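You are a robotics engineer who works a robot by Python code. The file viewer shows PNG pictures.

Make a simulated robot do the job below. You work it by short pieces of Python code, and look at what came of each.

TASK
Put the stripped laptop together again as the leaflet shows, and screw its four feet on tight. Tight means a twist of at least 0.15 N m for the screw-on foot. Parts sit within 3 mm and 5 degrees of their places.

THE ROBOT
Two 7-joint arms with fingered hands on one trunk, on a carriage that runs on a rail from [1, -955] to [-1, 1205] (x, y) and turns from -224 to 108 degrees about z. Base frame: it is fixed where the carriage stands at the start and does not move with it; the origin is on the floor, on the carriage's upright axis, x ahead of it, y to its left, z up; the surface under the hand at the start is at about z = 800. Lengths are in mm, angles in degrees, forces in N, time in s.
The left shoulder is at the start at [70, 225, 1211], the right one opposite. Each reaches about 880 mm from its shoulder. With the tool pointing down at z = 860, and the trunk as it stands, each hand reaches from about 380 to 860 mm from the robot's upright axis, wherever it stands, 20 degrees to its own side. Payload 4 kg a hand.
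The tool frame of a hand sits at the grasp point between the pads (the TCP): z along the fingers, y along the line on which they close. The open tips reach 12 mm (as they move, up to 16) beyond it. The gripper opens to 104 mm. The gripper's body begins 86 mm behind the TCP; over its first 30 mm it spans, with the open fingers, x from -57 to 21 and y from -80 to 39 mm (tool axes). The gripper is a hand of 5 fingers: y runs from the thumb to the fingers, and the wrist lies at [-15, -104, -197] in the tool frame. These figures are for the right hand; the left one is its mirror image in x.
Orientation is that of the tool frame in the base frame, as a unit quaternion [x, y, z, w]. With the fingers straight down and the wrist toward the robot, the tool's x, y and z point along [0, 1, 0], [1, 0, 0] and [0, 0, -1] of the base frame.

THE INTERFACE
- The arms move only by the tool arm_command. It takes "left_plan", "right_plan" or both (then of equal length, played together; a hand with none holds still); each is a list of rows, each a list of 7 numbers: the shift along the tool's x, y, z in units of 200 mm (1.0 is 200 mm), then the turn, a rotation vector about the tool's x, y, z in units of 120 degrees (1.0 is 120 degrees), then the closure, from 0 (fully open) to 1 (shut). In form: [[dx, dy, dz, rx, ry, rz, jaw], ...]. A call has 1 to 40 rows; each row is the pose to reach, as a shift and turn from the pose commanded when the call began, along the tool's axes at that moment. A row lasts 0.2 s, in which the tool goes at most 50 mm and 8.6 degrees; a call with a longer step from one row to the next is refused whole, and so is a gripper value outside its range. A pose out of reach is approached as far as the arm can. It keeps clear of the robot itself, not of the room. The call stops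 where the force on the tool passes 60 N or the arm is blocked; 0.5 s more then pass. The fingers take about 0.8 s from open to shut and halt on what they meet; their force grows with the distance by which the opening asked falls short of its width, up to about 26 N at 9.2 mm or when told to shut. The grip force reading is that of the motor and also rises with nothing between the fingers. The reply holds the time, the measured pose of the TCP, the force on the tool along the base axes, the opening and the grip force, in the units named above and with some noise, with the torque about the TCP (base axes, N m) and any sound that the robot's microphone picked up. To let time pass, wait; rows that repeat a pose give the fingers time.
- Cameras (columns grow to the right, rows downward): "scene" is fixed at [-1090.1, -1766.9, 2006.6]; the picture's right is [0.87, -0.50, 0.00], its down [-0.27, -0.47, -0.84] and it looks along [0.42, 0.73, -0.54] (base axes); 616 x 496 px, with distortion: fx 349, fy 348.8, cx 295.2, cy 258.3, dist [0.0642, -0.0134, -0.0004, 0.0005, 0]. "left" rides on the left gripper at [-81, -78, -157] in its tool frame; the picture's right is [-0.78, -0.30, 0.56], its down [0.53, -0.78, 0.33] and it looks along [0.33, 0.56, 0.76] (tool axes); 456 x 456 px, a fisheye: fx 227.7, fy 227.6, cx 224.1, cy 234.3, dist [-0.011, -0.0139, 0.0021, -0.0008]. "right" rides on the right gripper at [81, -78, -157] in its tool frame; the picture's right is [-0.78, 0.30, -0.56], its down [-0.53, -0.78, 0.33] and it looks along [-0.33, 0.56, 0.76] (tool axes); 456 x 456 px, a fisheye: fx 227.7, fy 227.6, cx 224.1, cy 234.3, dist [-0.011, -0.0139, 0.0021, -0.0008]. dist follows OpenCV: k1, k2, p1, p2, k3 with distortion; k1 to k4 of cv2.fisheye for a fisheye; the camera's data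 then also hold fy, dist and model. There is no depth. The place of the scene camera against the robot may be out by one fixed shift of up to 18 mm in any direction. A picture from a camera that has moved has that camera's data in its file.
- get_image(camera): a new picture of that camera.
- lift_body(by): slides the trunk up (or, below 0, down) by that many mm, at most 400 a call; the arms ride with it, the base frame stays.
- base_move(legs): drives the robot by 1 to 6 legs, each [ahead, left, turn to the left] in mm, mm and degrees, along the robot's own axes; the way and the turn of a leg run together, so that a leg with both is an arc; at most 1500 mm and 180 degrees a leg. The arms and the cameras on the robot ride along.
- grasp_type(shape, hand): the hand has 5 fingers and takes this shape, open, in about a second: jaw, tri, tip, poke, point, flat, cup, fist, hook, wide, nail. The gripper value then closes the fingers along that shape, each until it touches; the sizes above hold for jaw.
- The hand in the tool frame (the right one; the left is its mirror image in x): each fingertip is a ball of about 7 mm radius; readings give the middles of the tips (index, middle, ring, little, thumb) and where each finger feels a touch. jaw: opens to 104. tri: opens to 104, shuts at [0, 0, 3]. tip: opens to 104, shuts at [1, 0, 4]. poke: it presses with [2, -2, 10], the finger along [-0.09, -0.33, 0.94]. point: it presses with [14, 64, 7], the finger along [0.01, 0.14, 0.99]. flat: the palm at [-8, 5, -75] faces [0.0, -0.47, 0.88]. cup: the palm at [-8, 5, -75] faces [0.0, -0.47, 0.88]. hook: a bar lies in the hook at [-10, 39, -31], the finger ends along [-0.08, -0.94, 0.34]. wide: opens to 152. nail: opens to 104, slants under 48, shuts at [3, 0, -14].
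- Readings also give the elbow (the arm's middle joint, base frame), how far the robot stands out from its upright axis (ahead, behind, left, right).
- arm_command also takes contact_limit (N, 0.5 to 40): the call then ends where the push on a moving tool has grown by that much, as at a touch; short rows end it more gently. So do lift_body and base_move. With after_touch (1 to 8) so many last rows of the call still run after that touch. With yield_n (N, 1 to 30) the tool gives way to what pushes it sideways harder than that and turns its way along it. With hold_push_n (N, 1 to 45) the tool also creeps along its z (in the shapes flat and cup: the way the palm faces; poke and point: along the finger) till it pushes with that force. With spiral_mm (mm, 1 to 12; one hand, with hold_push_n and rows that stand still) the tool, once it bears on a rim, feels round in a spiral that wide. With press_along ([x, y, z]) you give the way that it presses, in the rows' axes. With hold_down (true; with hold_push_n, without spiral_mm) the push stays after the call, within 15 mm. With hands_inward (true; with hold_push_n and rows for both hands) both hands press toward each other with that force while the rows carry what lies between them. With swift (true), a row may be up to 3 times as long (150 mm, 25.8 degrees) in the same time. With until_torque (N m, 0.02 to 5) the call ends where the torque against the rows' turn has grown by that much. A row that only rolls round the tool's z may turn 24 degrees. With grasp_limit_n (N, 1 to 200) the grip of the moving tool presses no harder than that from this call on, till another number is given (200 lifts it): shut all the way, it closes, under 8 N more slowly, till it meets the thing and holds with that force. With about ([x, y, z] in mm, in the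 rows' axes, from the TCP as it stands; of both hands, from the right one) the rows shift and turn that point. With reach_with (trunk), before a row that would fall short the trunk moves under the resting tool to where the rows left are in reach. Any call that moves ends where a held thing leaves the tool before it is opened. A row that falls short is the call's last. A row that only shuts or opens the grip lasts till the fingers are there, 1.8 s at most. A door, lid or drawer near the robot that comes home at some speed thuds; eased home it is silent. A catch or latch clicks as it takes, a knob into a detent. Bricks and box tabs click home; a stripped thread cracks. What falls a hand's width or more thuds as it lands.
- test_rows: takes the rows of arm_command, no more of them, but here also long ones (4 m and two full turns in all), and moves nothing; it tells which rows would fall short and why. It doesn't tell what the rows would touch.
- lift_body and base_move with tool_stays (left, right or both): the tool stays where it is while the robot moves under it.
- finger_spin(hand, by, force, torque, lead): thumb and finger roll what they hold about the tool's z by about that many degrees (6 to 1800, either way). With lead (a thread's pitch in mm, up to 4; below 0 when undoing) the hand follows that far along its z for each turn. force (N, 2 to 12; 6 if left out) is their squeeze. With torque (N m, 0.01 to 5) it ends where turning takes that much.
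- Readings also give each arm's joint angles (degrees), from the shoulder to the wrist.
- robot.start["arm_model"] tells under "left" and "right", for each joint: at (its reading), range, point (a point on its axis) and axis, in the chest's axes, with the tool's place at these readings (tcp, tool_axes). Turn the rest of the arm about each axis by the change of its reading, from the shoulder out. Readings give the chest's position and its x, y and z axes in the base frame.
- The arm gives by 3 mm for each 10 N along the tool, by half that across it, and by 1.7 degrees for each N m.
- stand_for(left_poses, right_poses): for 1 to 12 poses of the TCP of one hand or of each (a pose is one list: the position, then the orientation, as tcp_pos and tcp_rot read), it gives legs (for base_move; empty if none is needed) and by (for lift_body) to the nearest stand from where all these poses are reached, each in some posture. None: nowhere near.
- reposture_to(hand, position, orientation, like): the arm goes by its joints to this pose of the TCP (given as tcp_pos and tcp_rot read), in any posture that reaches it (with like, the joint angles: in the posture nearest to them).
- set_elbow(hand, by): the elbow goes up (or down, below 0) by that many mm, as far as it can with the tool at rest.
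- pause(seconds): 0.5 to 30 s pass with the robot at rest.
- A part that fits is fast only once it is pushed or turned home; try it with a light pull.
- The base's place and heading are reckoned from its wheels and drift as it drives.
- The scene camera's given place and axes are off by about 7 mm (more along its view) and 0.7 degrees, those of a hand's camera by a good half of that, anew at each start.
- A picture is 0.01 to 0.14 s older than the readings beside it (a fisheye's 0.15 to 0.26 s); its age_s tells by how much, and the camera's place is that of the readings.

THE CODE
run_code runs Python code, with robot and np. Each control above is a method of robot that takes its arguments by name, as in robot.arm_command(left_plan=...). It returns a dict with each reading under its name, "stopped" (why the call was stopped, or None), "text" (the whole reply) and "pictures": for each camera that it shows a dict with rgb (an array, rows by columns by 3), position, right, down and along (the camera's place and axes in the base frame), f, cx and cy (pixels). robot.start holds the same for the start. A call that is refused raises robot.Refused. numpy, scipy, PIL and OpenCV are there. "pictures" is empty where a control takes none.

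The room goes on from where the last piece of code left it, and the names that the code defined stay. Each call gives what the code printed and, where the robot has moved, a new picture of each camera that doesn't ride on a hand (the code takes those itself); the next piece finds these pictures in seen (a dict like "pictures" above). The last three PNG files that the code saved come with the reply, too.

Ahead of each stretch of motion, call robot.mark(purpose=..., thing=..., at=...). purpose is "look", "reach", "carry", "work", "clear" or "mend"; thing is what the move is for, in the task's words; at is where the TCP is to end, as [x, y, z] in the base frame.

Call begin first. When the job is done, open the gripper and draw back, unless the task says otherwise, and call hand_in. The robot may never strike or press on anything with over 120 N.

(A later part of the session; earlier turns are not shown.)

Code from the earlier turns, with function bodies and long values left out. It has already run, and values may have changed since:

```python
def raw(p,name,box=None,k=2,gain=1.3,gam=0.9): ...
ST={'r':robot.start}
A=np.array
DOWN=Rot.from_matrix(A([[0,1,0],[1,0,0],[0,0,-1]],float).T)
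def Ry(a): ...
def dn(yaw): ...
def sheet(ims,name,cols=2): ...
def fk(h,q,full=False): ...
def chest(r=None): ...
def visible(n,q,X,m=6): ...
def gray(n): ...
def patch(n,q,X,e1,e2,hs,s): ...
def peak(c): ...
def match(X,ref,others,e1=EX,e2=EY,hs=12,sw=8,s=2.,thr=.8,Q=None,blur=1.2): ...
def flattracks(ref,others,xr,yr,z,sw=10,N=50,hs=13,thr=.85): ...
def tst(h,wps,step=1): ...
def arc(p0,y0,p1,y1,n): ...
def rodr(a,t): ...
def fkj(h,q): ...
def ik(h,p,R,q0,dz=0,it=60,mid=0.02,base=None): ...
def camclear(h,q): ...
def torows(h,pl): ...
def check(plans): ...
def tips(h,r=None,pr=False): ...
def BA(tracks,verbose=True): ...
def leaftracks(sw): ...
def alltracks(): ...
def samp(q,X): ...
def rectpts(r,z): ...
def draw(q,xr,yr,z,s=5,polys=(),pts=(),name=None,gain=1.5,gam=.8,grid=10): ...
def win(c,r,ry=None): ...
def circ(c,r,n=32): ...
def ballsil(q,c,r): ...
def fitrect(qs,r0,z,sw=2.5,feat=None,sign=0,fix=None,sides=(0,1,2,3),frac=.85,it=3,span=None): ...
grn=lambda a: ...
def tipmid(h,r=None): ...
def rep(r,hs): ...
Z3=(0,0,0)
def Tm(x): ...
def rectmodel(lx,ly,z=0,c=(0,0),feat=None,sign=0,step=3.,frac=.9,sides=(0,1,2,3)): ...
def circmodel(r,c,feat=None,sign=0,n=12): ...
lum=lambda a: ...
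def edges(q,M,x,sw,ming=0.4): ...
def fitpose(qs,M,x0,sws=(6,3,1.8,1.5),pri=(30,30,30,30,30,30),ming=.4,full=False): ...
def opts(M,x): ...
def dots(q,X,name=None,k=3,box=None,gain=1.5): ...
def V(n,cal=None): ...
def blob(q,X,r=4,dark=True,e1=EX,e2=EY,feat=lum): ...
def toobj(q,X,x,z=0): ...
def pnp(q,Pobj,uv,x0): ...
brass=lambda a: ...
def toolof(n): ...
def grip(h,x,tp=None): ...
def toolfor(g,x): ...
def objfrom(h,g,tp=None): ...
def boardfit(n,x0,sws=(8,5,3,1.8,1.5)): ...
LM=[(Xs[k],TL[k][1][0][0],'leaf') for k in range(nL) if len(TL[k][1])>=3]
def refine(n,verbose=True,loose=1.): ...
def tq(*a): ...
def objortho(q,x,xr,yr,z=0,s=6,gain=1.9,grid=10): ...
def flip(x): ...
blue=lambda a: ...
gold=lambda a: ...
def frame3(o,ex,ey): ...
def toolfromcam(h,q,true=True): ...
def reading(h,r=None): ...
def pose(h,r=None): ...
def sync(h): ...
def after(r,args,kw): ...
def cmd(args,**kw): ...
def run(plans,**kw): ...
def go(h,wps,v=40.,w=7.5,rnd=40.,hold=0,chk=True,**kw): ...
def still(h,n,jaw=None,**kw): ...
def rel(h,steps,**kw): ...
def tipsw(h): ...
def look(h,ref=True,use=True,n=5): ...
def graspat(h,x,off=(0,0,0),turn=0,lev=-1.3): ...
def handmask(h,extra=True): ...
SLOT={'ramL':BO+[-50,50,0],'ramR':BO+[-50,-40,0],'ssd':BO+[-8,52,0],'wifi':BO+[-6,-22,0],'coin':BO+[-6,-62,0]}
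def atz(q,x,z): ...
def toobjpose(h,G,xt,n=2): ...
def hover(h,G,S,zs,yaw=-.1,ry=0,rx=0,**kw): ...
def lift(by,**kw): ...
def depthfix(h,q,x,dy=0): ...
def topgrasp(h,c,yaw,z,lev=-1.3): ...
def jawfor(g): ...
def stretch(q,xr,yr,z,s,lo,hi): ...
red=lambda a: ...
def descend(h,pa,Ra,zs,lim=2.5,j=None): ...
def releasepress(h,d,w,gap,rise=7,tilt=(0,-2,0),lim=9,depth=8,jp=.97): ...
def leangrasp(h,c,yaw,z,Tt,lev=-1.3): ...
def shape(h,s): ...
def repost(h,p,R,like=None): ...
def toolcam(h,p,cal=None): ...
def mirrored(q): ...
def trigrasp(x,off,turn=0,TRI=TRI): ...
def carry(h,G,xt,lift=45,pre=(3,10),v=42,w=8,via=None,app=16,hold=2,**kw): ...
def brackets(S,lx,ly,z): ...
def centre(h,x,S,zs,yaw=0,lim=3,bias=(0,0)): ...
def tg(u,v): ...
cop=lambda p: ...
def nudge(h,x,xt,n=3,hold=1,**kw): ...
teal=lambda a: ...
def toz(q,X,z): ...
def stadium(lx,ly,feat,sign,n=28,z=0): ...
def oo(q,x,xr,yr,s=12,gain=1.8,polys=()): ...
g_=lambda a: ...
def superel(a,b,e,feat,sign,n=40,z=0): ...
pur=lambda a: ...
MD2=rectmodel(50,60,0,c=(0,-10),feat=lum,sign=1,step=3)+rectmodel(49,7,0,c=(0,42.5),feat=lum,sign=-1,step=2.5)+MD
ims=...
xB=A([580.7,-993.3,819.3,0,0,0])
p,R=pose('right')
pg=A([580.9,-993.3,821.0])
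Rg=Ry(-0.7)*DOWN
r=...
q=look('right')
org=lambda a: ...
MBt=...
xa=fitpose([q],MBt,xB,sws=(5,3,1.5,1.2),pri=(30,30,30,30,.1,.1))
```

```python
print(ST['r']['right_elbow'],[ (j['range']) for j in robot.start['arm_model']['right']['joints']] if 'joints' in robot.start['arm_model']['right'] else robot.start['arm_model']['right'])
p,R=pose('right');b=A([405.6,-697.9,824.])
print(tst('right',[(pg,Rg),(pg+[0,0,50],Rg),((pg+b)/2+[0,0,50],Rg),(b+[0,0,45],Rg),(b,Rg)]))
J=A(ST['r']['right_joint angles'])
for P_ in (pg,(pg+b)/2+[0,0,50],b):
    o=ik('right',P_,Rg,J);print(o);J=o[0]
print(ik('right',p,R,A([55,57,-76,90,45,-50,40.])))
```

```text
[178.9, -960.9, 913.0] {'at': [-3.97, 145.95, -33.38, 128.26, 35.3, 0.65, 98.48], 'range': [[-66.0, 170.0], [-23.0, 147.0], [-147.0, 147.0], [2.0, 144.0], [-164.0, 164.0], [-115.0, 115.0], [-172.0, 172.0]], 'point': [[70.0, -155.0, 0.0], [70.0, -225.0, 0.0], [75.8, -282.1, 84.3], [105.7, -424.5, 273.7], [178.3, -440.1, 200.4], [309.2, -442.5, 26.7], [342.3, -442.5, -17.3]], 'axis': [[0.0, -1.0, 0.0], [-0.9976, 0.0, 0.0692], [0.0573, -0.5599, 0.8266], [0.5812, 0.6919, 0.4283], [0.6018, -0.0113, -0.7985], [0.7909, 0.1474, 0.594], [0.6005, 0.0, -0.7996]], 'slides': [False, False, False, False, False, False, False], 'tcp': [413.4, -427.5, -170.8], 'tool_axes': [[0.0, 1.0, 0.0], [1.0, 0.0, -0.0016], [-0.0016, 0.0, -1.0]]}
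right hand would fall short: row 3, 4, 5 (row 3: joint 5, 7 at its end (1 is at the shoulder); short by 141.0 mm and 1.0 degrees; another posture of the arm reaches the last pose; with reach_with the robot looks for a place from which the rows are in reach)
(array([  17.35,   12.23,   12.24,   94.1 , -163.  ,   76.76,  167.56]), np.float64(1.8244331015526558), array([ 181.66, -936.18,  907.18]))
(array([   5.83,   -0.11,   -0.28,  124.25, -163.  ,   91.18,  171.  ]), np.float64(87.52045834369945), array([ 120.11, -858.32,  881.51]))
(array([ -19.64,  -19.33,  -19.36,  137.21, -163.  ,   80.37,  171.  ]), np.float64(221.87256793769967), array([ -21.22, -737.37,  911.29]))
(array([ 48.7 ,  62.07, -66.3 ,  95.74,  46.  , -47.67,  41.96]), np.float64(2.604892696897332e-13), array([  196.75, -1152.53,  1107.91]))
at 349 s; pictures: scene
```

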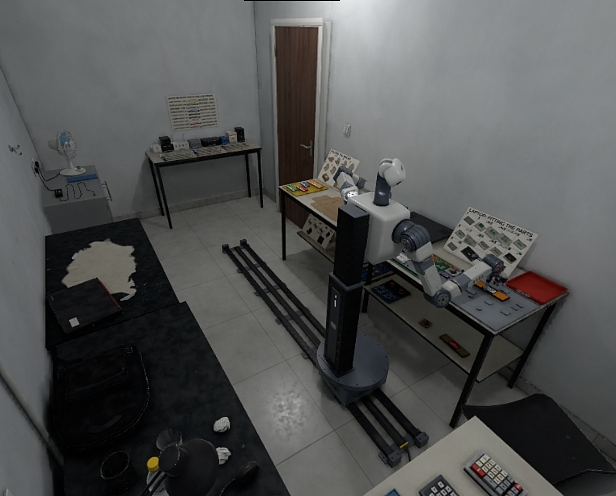

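```python
cp,cM=chest()
HP=A([[x,y,z] for x in (-58,24) for y in (-60,60) for z in (12,-60)]+[[81,-78,-157],[110,-78,-157],[-15,-104,-197]])
def sweep(h,J0,J1,n=15):
    out=[]
    for s in np.linspace(0,1,n):
        p_,M_,pts,_=fk(h,J0+(J1-J0)*s,True);W=cp+(cM@(p_+HP@M_.T).T).T
        out.append(np.r_[cp+cM@p_,W[:,2].min(),W[:,0].max(),cp+cM@pts[3]])
    return np.round(A(out))
J=A(ST['r']['right_joint angles'])
P1=p+[10,-10,75]
print(tst('right',[(P1,R)]))
J0=ik('right',P1,R,J)[0];P2=A([581,-993.5,905.])
for seed in ([55,57,-76,90,45,-50,40.],[35,45,-45,100,25,-75,70.]):
    J1=ik('right',P2,Rg,A(seed))[0];print(J0,J1);print(sweep('right',J0,J1))
```

```text
every row is in reach
[  26.35   15.93   11.95   98.36 -161.35   90.61  170.03] [ 55.29  65.29 -65.82 101.06  51.2  -54.26  40.9 ]
[[  591. -1004.   916.   903.   651.   226.  -959.   934.]
 [  632.  -954.   962.   936.   708.   233.  -977.   946.]
 [  654.  -901.  1012.   972.   734.   239.  -995.   958.]
 [  661.  -851.  1061.  1011.   736.   243. -1012.   971.]
 [  657.  -812.  1107.  1050.   724.   247. -1029.   985.]
 [  650.  -788.  1148.  1086.   710.   248. -1045.  1000.]
 [  648.  -778.  1181.  1117.   703.   249. -1061.  1014.]
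 [  654.  -783.  1201.  1137.   707.   247. -1076.  1030.]
 [  669.  -800.  1205.  1141.   723.   244. -1091.  1045.]
 [  688.  -825.  1187.  1127.   744.   240. -1105.  1060.]
 [  703.  -857.  1150.  1086.   762.   234. -1118.  1076.]
 [  706.  -893.  1094.  1033.   766.   226. -1130.  1091.]
 [  689.  -930.  1028.   977.   750.   217. -1142.  1106.]
 [  647.  -965.   961.   927.   709.   207. -1152.  1120.]
 [  581.  -994.   905.   892.   641.   195. -1162.  1134.]]
[  26.35   15.93   11.95   98.36 -161.35   90.61  170.03] [ 42.28  61.47 -48.02 101.06  48.61 -59.9   35.26]
[[  591. -1004.   916.   903.   651.   226.  -959.   934.]
 [  629.  -961.   957.   930.   704.   229.  -976.   943.]
 [  652.  -915.  1003.   964.   731.   231.  -992.   952.]
 [  661.  -873.  1052.  1002.   736.   232. -1009.   962.]
 [  661.  -842.  1101.  1043.   728.   233. -1024.   972.]
 [  659.  -825.  1145.  1082.   716.   232. -1040.   983.]
 [  659.  -824.  1180.  1116.   711.   231. -1055.   994.]
 [  667.  -836.  1202.  1138.   714.   229. -1069.  1006.]
 [  680.  -857.  1205.  1142.   728.   226. -1083.  1018.]
 [  697.  -884.  1187.  1123.   745.   222. -1096.  1031.]
 [  709.  -913.  1147.  1082.   759.   217. -1109.  1044.]
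 [  708.  -940.  1091.  1029.   761.   211. -1121.  1057.]
 [  688.  -963.  1025.   973.   744.   204. -1132.  1070.]
 [  645.  -981.   959.   925.   707.   196. -1142.  1083.]
 [  581.  -994.   905.   892.   641.   188. -1152.  1097.]]
at 349 s; pictures: scene
```

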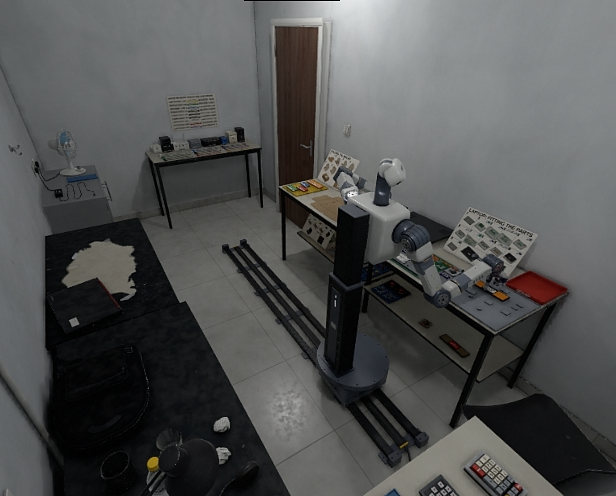

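```python
LF=A([X for X,o,k in LM if k=='leaf']);co=np.linalg.lstsq(np.c_[LF[:,1],LF[:,2],np.ones(len(LF))],LF[:,0],rcond=None)[0];print('leaflet x at z 900,1000,1100:',[co@[-900,z,1] for z in (900,1000,1100)],LF[:,2].max())
for P1,y1 in ((A([530,-1060,900.]),25),(A([500,-1060,900.]),40),(A([520,-1020,900.]),40)):
    print(P1,y1,tst('right',[(p+[-5,-5,30],dn(6)),(P1,dn(y1))]))
    J0=ik('right',P1,dn(y1),J)[0];P2=A([540,-1020,900.]);J1=ik('right',P2,dn(0),A([42,61,-48,101,48,-60,35.]))[0];print(J0,J1)
    s_=sweep('right',J0,J1);print('max x',s_[:,4].max(),'min z',s_[:,3].min(),'dev',np.linalg.norm(s_[:,:3]-(P1+P2)/2,axis=1).max())
```

```text
leaflet x at z 900,1000,1100: [np.float64(782.9975265932487), np.float64(841.2878913822462), np.float64(899.5782561712438)] 1055.5053193648932
[  530. -1060.   900.] 25 every row is in reach
[  14.95   41.7     7.67   95.74 -121.86   81.12  154.15] [ 37.36  70.21 -47.7  106.47  51.45 -55.01  36.67]
max x 726.0 min z 888.0 dev 286.4437117480501
[  500. -1060.   900.] 40 every row is in reach
[ 11.05  59.18  -3.75  95.11 -98.38  69.98 143.36] [ 37.36  70.21 -47.7  106.47  51.45 -55.01  36.67]
max x 714.0 min z 888.0 dev 234.80630315219395
[  520. -1020.   900.] 40 every row is in reach
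[  16.57   51.92   -5.82   96.66 -106.5    74.24  148.04] [ 37.36  70.21 -47.7  106.47  51.45 -55.01  36.67]
max x 719.0 min z 888.0 dev 248.33243847713493
at 349 s; pictures: scene
```

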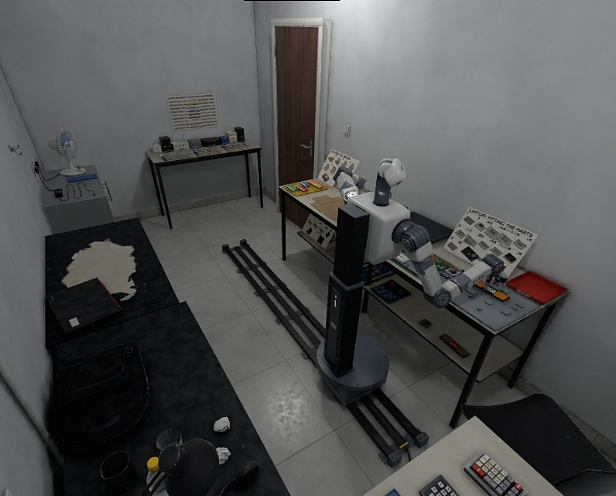

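```python
robot.mark(purpose='mend',thing='battery',at=[560,-1005,895])
r=go('right',[(p+[-3,-3,25],dn(4)),(A([548,-1025,903.]),dn(22))],v=40)
try:
    r=repost('right',A([565,-1000,897.]),dn(0),like=[45,62,-58,100,45,-55,40])
except robot.Refused as e: print('refused',e)
print(ST['r']['text'][:200])
```

```text
t 350.2 stopped: None 
  right [  549.9 -1023.3   904.6] yaw/ry/rx [22.  -0.3 -0.1] F [1.5, 0.7, 0.3] T [-0.01, -0.03, 0.0] gap 70.4 gf 0.1 J [20, 27, 13, 98, -138, 90, 153]
   jaw 0.300 index [ 9.1 44.3  4.2] thumb [ -0.2 -44.    3.3]
t 355.0 stopped: None 
  right [  564.4 -1000.7   897.7] yaw/ry/rx [ 0.   0.1 -0.1] F [-0.7, 0.1, 0.3] T [0.03, -0.02, -0.01] gap 70.4 gf 0.0 J [45, 66, -55, 103, 50, -56, 38]
clock: 355.0
left_tcp_pos: [502.4, -320.4, 902.4]
left_tcp_rot: [0.992, 0.128, 0.0, 0.0]
left_wrist_force: [0.2, 0.2, 0.4]
left_torque: [0.01, 0.0, -0.04]
left_finger_gap: 52.2
left_grasp_force: 0.0
l
at 355 s; pictures: scene
```

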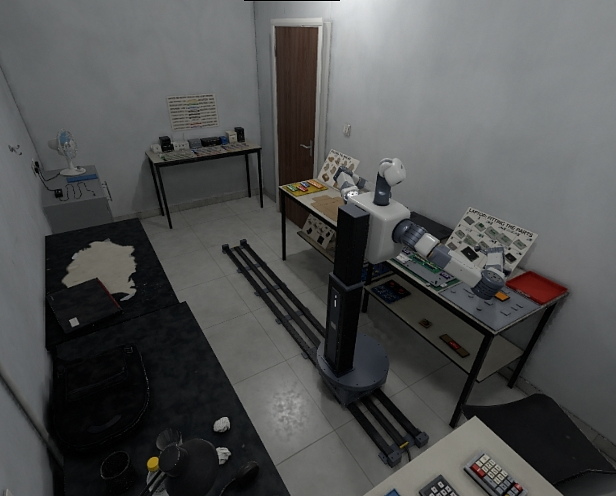

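```python
robot.mark(purpose='reach',thing='battery',at=[float(v) for v in pg])
r=go('right',[(pg+[-2,-1,40],Rg,0.33),(pg+[0,0,18],Rg,0.33)],v=30,rnd=15,hold=2)
q=look('right')
xa=fitpose([q],MBt,xB,sws=(4,3,1.5,1.2),pri=(30,30,30,30,.1,.1))
T=tipsw('right');mid=((T[0]+T[1])/2+T[4])/2;print(mid)
d=A([xa[0]-mid[0],xa[1]-mid[1],(xa[2]-2.0)-mid[2]]);print(d)
r=rel('right',[(A([d[0],d[1],d[2]*f]),(0,0,xa[3]*.5),None) for f in (.25,.5)])
r=rel('right',[((0,0,d[2]*f),Z3,None) for f in (.2,.36,.46,.5)],contact_limit=3)
if not r['stopped']: r=still('right',3,1.0,grasp_limit_n=18)
q=look('right')
xa=fitpose([q],MBt,xa,sws=(3,1.5,1.2),pri=(30,30,30,30,.1,.1));G=grip('right',xa,q['tool']);print(G[0],G[1].as_euler('zyx',degrees=True))
raw(q,'a.png')
```

```text
t 356.3 stopped: None 
  right [ 578.9 -992.2  839.1] yaw/ry/rx [ 0.  -0.6  0.1] F [1.1, 0.1, 0.6] T [-0.02, -0.01, -0.06] gap 68.6 gf 0.1 J [41, 60, -57, 96, 44, -50, 39]
    right_mean force [0.24, -0.11, -0.73]
   jaw 0.330 index [ 9.6 42.2  3.8] thumb [  0.5 -43.7   3.1]
refine Rv129 [ 0.09 -0.14  0.09  1.86  1.56  0.35] n 27 base 2 med 0.27 base med 1.87
  view Rv129 tool by camera [ 579.   -994.84  839.25] minus tracked [-1.9  -1.54  0.25] [ 0.05  0.2  -0.08]
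fit [ 581.42 -993.86  818.97   -0.06   -0.03    0.  ] n 130 med 0.10 inl 1.00
[ 578.14 -994.54  835.57]
[  3.28   0.68 -18.6 ]
t 357.1 stopped: None 
  right [ 582.7 -992.8  829.6] yaw/ry/rx [ 0.  -0.5 -0. ] F [-0.3, -1.3, 0.1] T [0.0, -0.02, 0.05] gap 68.6 gf 0.0 J [41, 59, -57, 94, 43, -49, 39]
   jaw 0.330 index [ 9.6 42.2  3.8] thumb [  0.5 -43.7   3.1]
   ! tracked [ 582.28 -994.16  820.65] read [ 585.  -992.1  819.8]
t 358.3 stopped: None 
  right [ 585.  -992.1  819.8] yaw/ry/rx [ 0.  -0.6  0.1] F [0.1, 0.5, 1.0] T [0.0, 0.02, 0.01] gap 68.6 gf 0.2 J [40, 58, -57, 93, 42, -48, 39]
   jaw 0.330 index [ 9.6 42.2  3.8] thumb [  0.5 -43.7   3.1]
t 359.8 stopped: None 
  right [ 584.9 -992.2  819.8] yaw/ry/rx [ 0.  -0.6  0.1] F [0.8, 0.2, 0.4] T [0.02, 0.03, 0.03] gap 53.0 gf 17.8 J [40, 58, -57, 93, 42, -48, 39]
    right_mean force [-0.32, 0.09, 0.11]
    right_touch [[8.1, 26.6, 4.4], [-9.3, 27.0, 3.1], None, None, [-0.3, -31.9, 3.3]]
   jaw 1.000 index [ 8.6 31.5  4. ] thumb [  0.4 -37.9   3. ]
refine Rv130 [ 0.02 -0.11  0.01  1.33  1.02  0.68] n 23 base 2 med 0.37 base med 2.16
  view Rv130 tool by camera [ 584.06 -994.68  820.37] minus tracked [ 1.78 -0.52 -0.28] [-0.05 -0.15  0.04]
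fit [ 582.46 -994.12  818.74   -0.14   -0.05   -0.01] n 119 med 0.13 inl 0.98
[ 0.56 -1.62  1.62] [ -90.07    0.01 -179.39]
at 360 s; pictures: scene, a.png
```

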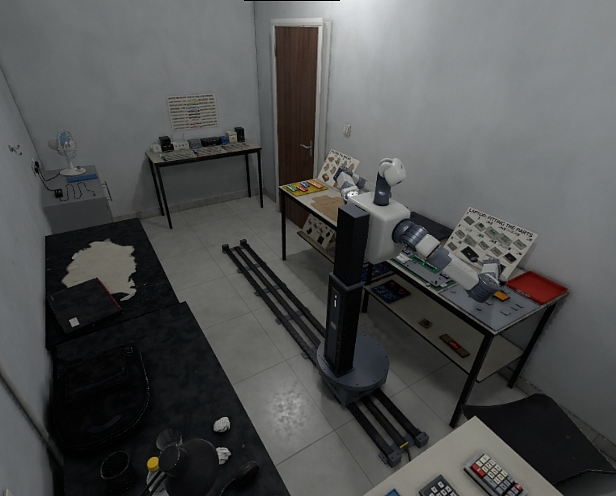

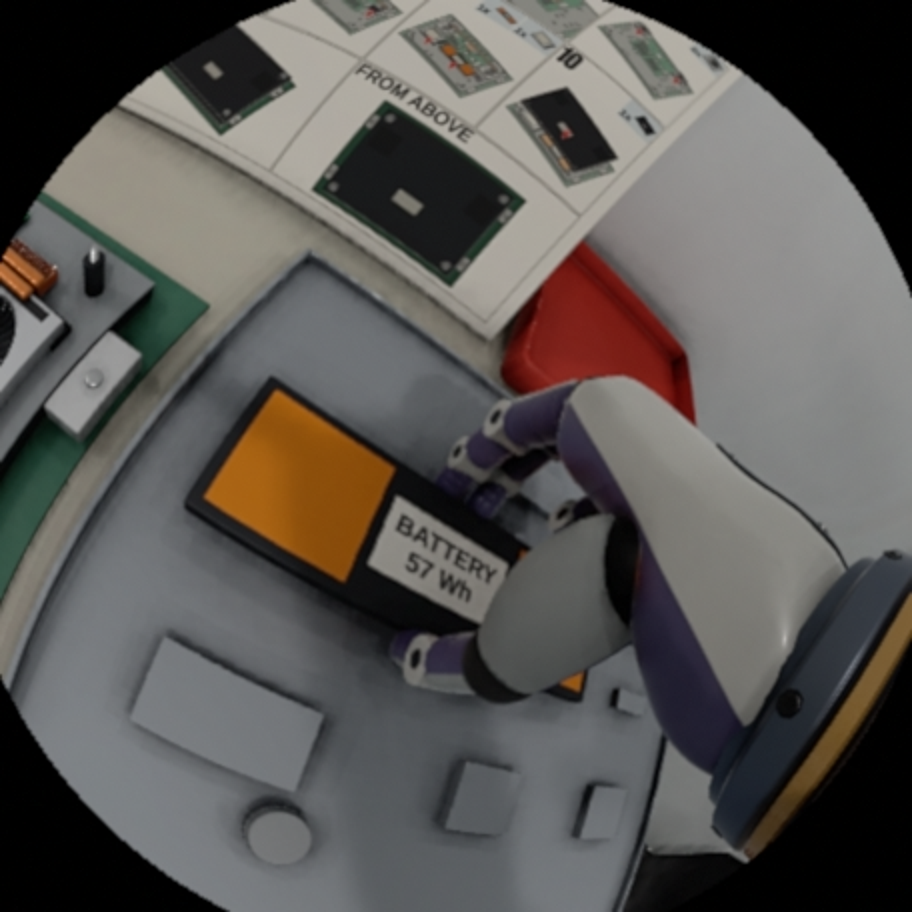

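```python
S=SLOT['bat'];xt=[S[0],S[1],833,0,0,0]
robot.mark(purpose='carry',thing='battery',at=[407,-698,823])
r=carry('right',G,xt,lift=54,pre=(3,10,22),v=40,w=8,app=24)
q=look('right');ql=look('left',use=False)
xa=fitpose([q],MBt,objfrom('right',G),sws=(4,3,1.5,1.2),pri=(30,30,30,30,30,30));Gn=grip('right',xa,q['tool']);print(Gn[0],Gn[1].as_euler('zyx',degrees=True))
xb_=fitpose([q,ql],MBt,xa,sws=(3,1.5,1.2))
sheet([draw(qq,*win(S,45,115),815.3,s=6,gain=2,polys=[brackets(S,61,191,815.3),brackets(S,64.6,194.6,815.3)]) for qq in (q,ql)],'a.png',cols=1)
```

```text
! tracked [ 407.21 -698.46  834.63] read [ 407.7 -694.6  835. ]
t 363.5 stopped: None 
  right [ 407.7 -694.6  835. ] yaw/ry/rx [ 0.  -0.6 -0. ] F [-0.8, 0.1, -1.9] T [0.01, -0.01, -0.01] gap 51.6 gf 18.1 J [34, 31, -73, 126, 6, -95, 75]
    right_mean force [-0.5, -0.25, -2.54]
    right_touch [[8.4, 26.9, 4.7], [-9.1, 27.6, 4.4], None, None, [0.8, -33.4, 2.9]]
   jaw 1.000 index [ 9.  30.8  3.9] thumb [  0.4 -37.9   3. ]
refine Rv131 [ 0.2  -0.05  0.01 -0.06  1.67 -1.21] n 53 base 0 med 0.23 base med None
  view Rv131 tool by camera [ 405.77 -695.99  836.28] minus tracked [-1.44  2.47  1.64] [-0.03  0.07 -0.17]
refine Lv132 [ 0.04  0.11 -0.06 -0.83  1.83  0.35] n 49 base 1 med 0.18 base med 0.26
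  view Lv132 tool by camera [ 503.68 -317.38  900.74] minus tracked [3.68 2.62 0.74] [ 0.04 -0.   -0.23]
fit [ 403.66 -694.97  834.     -0.49   -0.55   -1.22] n 119 med 0.10 inl 0.98
[ 1.02 -2.13  2.26] [-90.38   1.2  179.99]
fit [ 403.65 -694.97  833.96   -0.36   -0.38   -0.92] n 295 med 0.06 inl 0.99
at 364 s; pictures: scene, a.png
```

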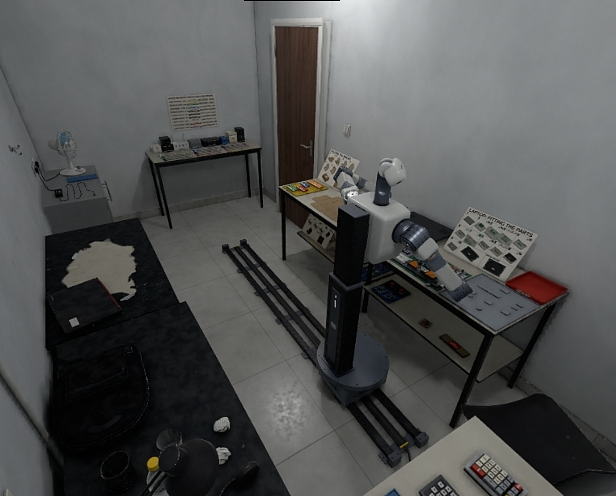

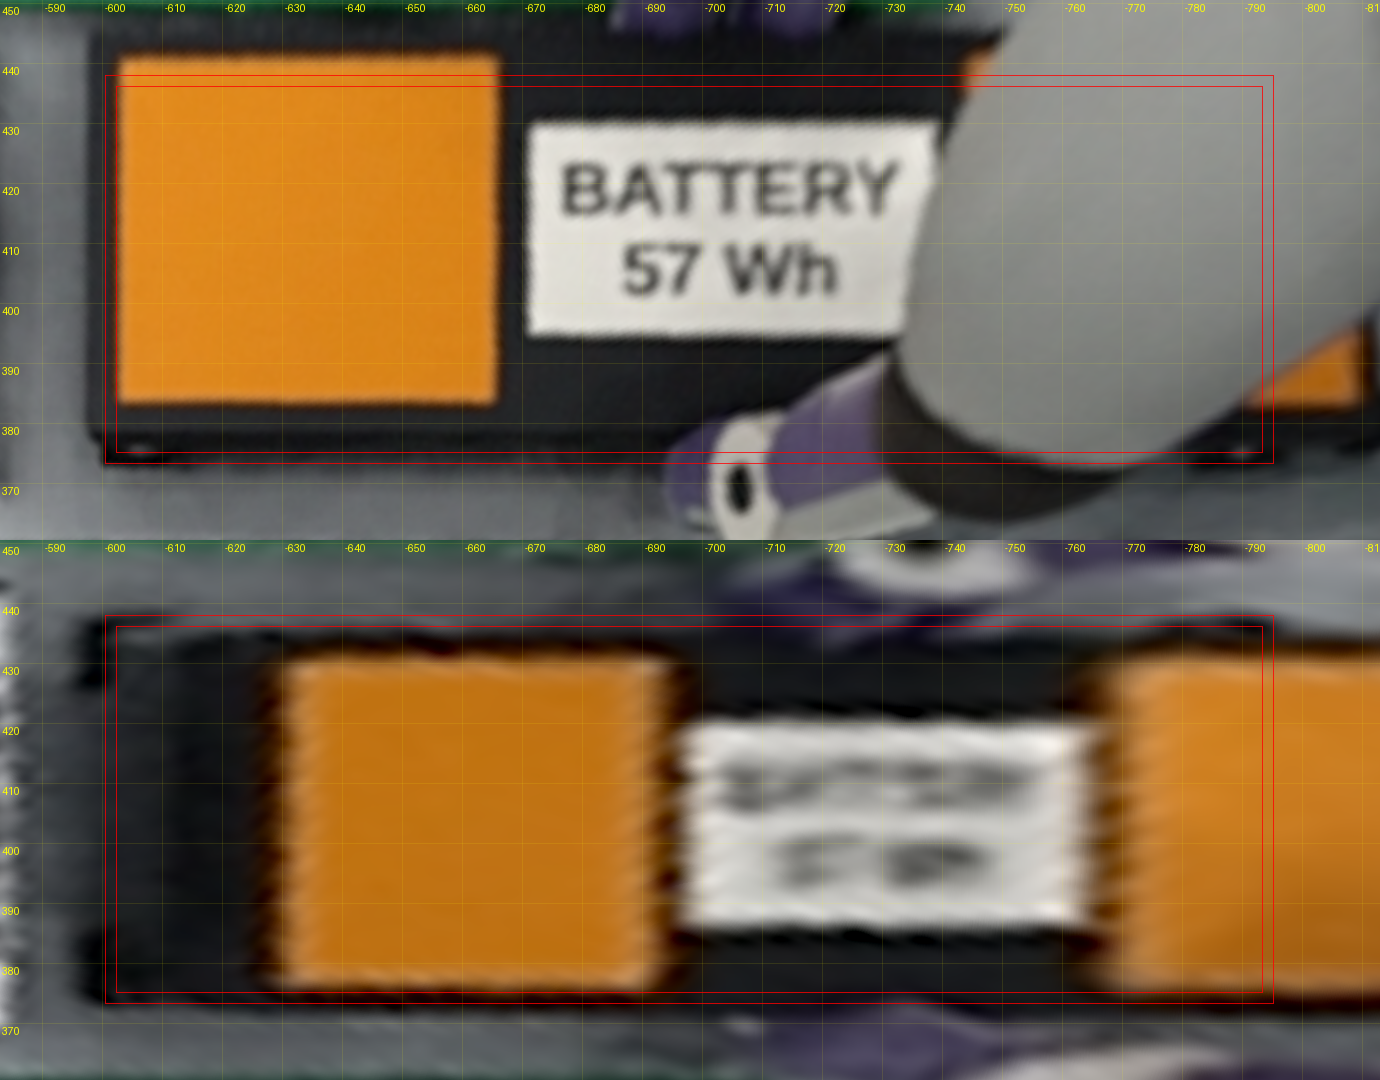

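```python
r=nudge('right',xb_,[405.6,-698.0,826,-0.1,0,-0.6],n=3,hold=2,contact_limit=2.5)
q=look('right');ql=look('left',use=False)
xb_=fitpose([q,ql],MBt,objfrom('right',Gn),sws=(3,1.5,1.2))
sheet([draw(qq,*win(S,45,115),815.3,s=6,gain=2.6,polys=[brackets(S,61,191,815.3),brackets(S,64.6,194.6,815.3)]) for qq in (q,ql)],'a.png',cols=1)
```

```text
t 364.7 stopped: None 
  right [ 408.  -699.   828.5] yaw/ry/rx [ 0.5 -0.2  0.2] F [1.0, -0.5, -2.0] T [-0.01, -0.01, -0.02] gap 51.6 gf 18.1 J [34, 32, -73, 125, 6, -92, 75]
    right_mean force [0.3, 0.26, -2.35]
    right_touch [[9.3, 27.2, 4.4], [-9.1, 27.2, 4.0], None, None, [0.0, -32.0, 2.3]]
   jaw 1.000 index [ 9.  30.8  3.9] thumb [  0.4 -37.9   3. ]
refine Rv133 [ 0.11  0.06  0.02  0.24  0.43 -0.72] n 51 base 0 med 0.21 base med None
  view Rv133 tool by camera [ 407.4  -700.26  828.25] minus tracked [-0.34 -1.24 -0.05] [-0.03  0.1   0.27]
refine Lv134 [ 0.03  0.1  -0.04 -0.67  1.97  0.14] n 48 base 1 med 0.17 base med 0.3
  view Lv134 tool by camera [ 503.55 -317.35  900.83] minus tracked [3.55 2.65 0.83] [ 0.04  0.02 -0.23]
fit [ 405.36 -699.42  825.82    0.43   -0.11   -0.62] n 296 med 0.05 inl 0.99
at 365 s; pictures: scene, a.png
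```

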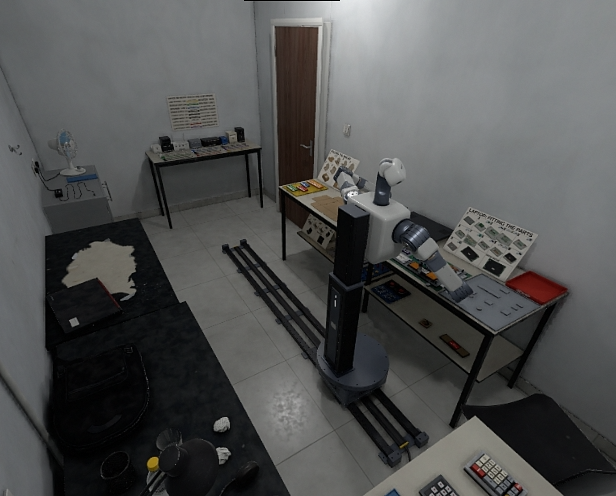

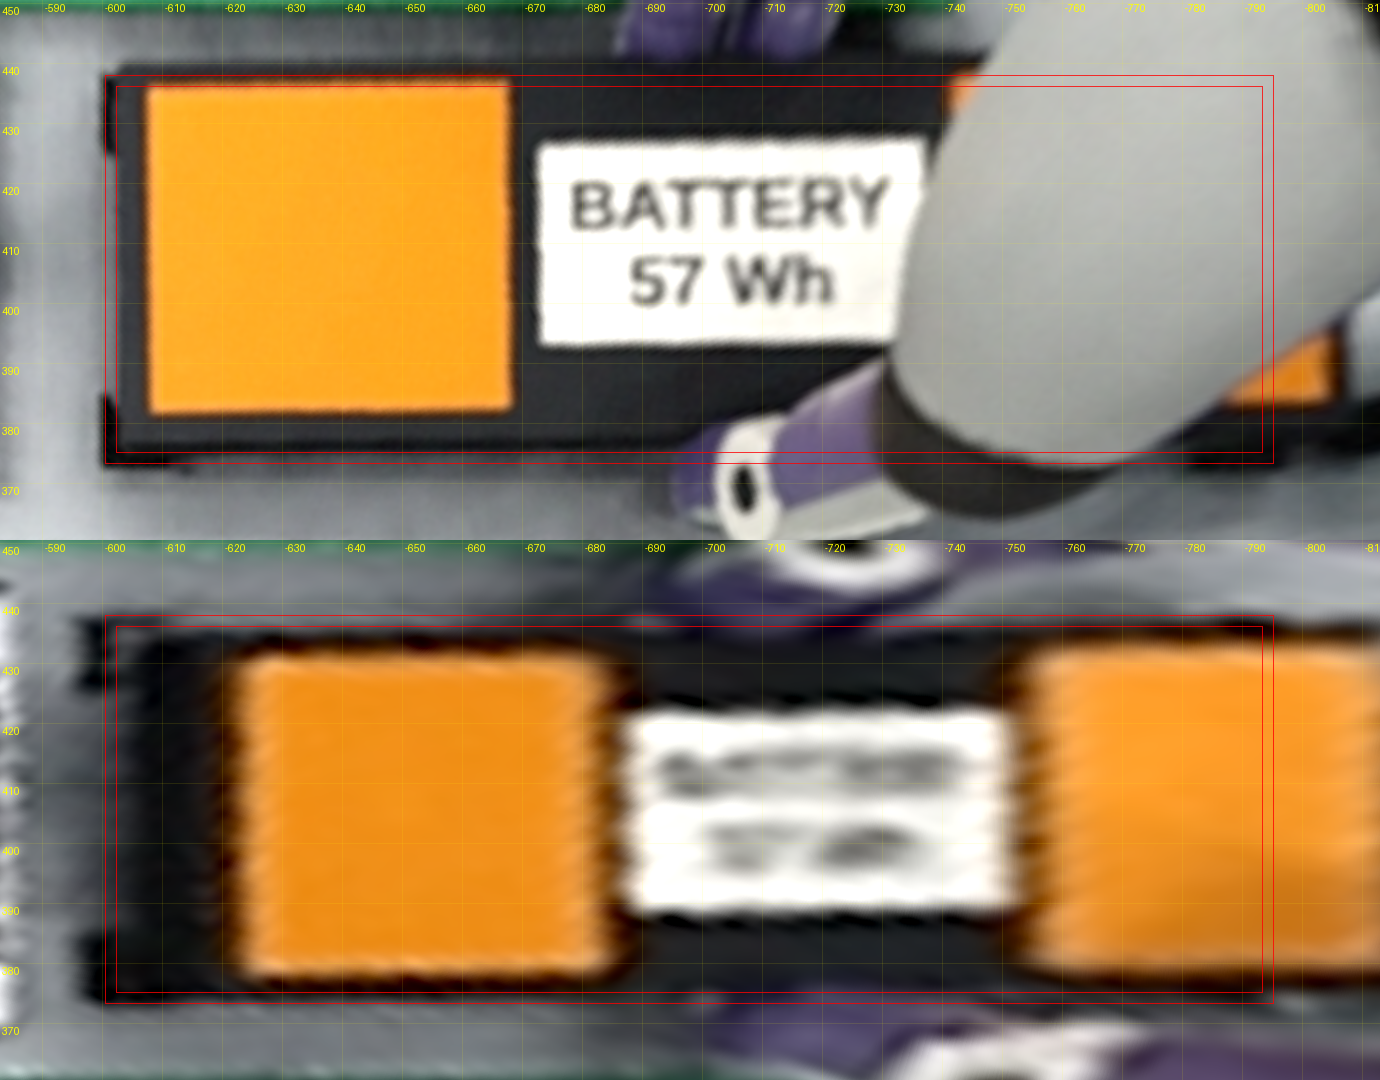

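```python
d=A([0.2,1.2,0]);w=(0,0,-0.4)
r=rel('right',[(d+[0,0,-z],w,None) for z in (0,0.8,2,3.2,4.4,5.6,6.8)],contact_limit=3.5)
q=look('right');ql=look('left',use=False)
xb_=fitpose([q,ql],MBt,objfrom('right',Gn),sws=(3,1.5,1.2))
sheet([draw(qq,*win(S,45,115),815.3,s=6,gain=2.6,polys=[brackets(S,61,191,815.3),brackets(S,64.6,194.6,815.3)]) for qq in (q,ql)],'a.png',cols=1)
```

```text
t 366.4 stopped: stopped in row 6 (right hand): the force on the tool changed by as much as was asked; the commanded pose now lies on the row's line, as far along as the tool got 
  right [ 409.4 -697.7  825.1] yaw/ry/rx [ 0.  -0.2  0.3] F [-0.2, 1.0, -2.9] T [-0.01, 0.01, 0.03] gap 51.7 gf 18.1 J [34, 31, -73, 125, 6, -93, 75]
    right_touch [[9.1, 27.1, 4.2], [-8.8, 26.3, 3.6], None, None, [0.1, -32.8, 4.0]]
   jaw 1.000 index [ 9.  30.8  3.9] thumb [  0.4 -37.9   3. ]
refine Rv135 [ 0.13 -0.06  0.04  1.39  0.3  -0.  ] n 51 base 0 med 0.2 base med None
  view Rv135 tool by camera [ 408.05 -698.4   826.09] minus tracked [-0.74 -1.15  0.85] [-0.1   0.1  -0.09]
refine Lv136 [ 0.03  0.11 -0.05 -0.71  2.09  0.3 ] n 47 base 1 med 0.16 base med 0.33
  view Lv136 tool by camera [ 503.57 -317.31  900.58] minus tracked [3.57 2.69 0.58] [ 0.04  0.03 -0.23]
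fit [ 405.96 -697.75  823.67    0.26   -0.1    -1.  ] n 295 med 0.06 inl 0.99
at 366 s; pictures: scene, a.png
```

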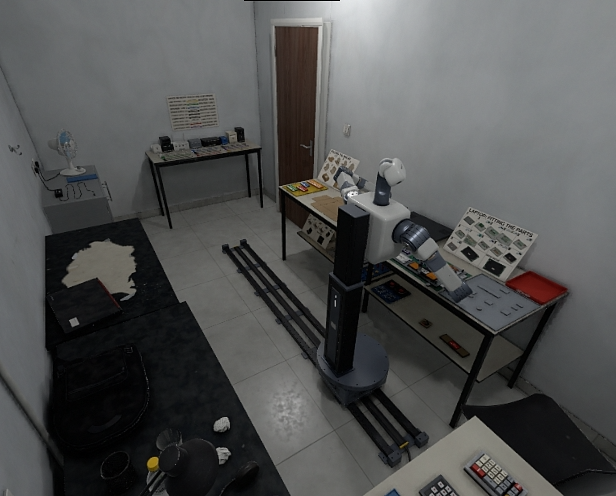

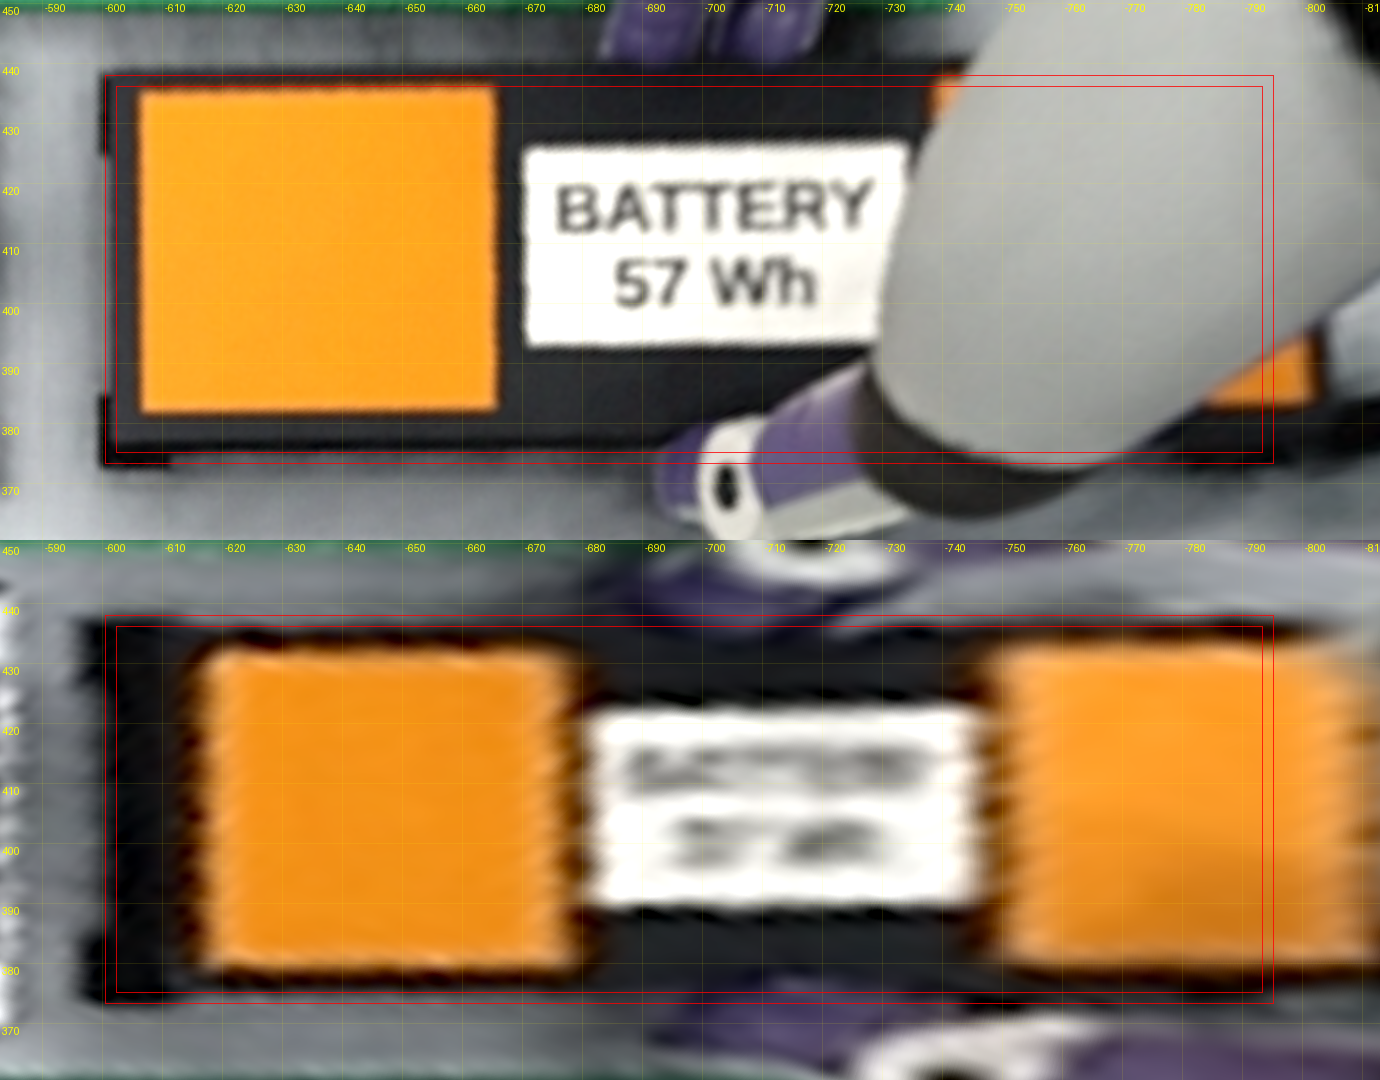

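```python
d=A([-0.6,0.5,0.5]);w=A([0,0,-0.45])
r=rel('right',[(d,w,None),(d,w,None),(d,w,None)])
q=look('right');ql=look('left',use=False)
xb_=fitpose([q,ql],MBt,xb_,sws=(3,1.5,1.2))
if abs(xb_[0]-405.5)<0.5 and abs(xb_[3]+0.1)<0.3:
    r=rel('right',[((0,0,0),Z3,0.4),((0,0,1),Z3,0.38),((0,0,7),Z3,0.38),((0,0,12),Z3,0.38),((0,0,12),Z3,0.38)])
    print([l for l in r['text'].split('\n') if 'heard' in l])
    q=look('right');ql=look('left',use=False)
    xb_=fitpose([q,ql],MBt,xb_-[0,0,2.5,0,0,0],sws=(4,3,1.5,1.2))
sheet([draw(qq,*win(S,45,115),815.3,s=6,gain=2.6,polys=[brackets(S,61,191,815.3),brackets(S,64.6,194.6,815.3)]) for qq in (q,ql)],'a.png',cols=1)
```

```text
t 367.0 stopped: None 
  right [ 408.6 -697.5  824.9] yaw/ry/rx [-0.6 -0.3  0.3] F [0.6, 0.4, -2.3] T [0.03, -0.02, -0.01] gap 51.7 gf 18.0 J [34, 31, -73, 125, 5, -93, 75]
    right_mean force [-0.09, 0.08, -2.41]
    right_touch [[9.1, 27.7, 3.9], [-9.0, 27.1, 4.4], None, None, [0.0, -33.1, 2.9]]
   jaw 1.000 index [ 9.  30.8  3.9] thumb [  0.4 -37.9   3. ]
refine Rv137 [ 0.1  -0.03 -0.01  1.03  0.5  -0.63] n 51 base 0 med 0.22 base med None
  view Rv137 tool by camera [ 407.37 -698.27  825.71] minus tracked [-0.08 -0.37 -0.88] [ 0.01 -0.1  -0.05]
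refine Lv138 [ 0.03  0.1  -0.05 -0.7   1.9   0.24] n 48 base 1 med 0.18 base med 0.27
  view Lv138 tool by camera [ 503.59 -317.37  900.8 ] minus tracked [3.59 2.63 0.8 ] [ 0.04  0.02 -0.24]
fit [ 405.17 -697.6   823.55   -0.22   -0.09   -0.74] n 297 med 0.05 inl 0.99
t 368.7 stopped: None 
  right [ 408.2 -697.8  838.6] yaw/ry/rx [-0.5 -0.3  0.3] F [0.4, -0.9, -0.5] T [-0.03, -0.02, -0.01] gap 65.5 gf 0.0 J [34, 31, -72, 126, 6, -95, 75]
   jaw 0.380 index [ 8.7 39.6  4.5] thumb [  0.3 -39.6   3.2]
[]
refine Rv139 [ 0.09 -0.01  0.04  0.35  0.51 -0.9 ] n 54 base 1 med 0.21 base med 0.07
  view Rv139 tool by camera [ 407.26 -698.42  838.08] minus tracked [-0.1  -0.14  0.37] [-0.   -0.03  0.04]
refine Lv140 [ 0.04  0.12 -0.05 -0.63  1.83  0.35] n 49 base 2 med 0.18 base med 0.41
  view Lv140 tool by camera [ 503.43 -317.45  900.74] minus tracked [3.43 2.55 0.74] [ 0.04 -0.   -0.23]
fit [ 405.18 -697.64  821.     -0.03   -0.23    0.07] n 303 med 0.06 inl 1.00
at 369 s; pictures: scene, a.png
```

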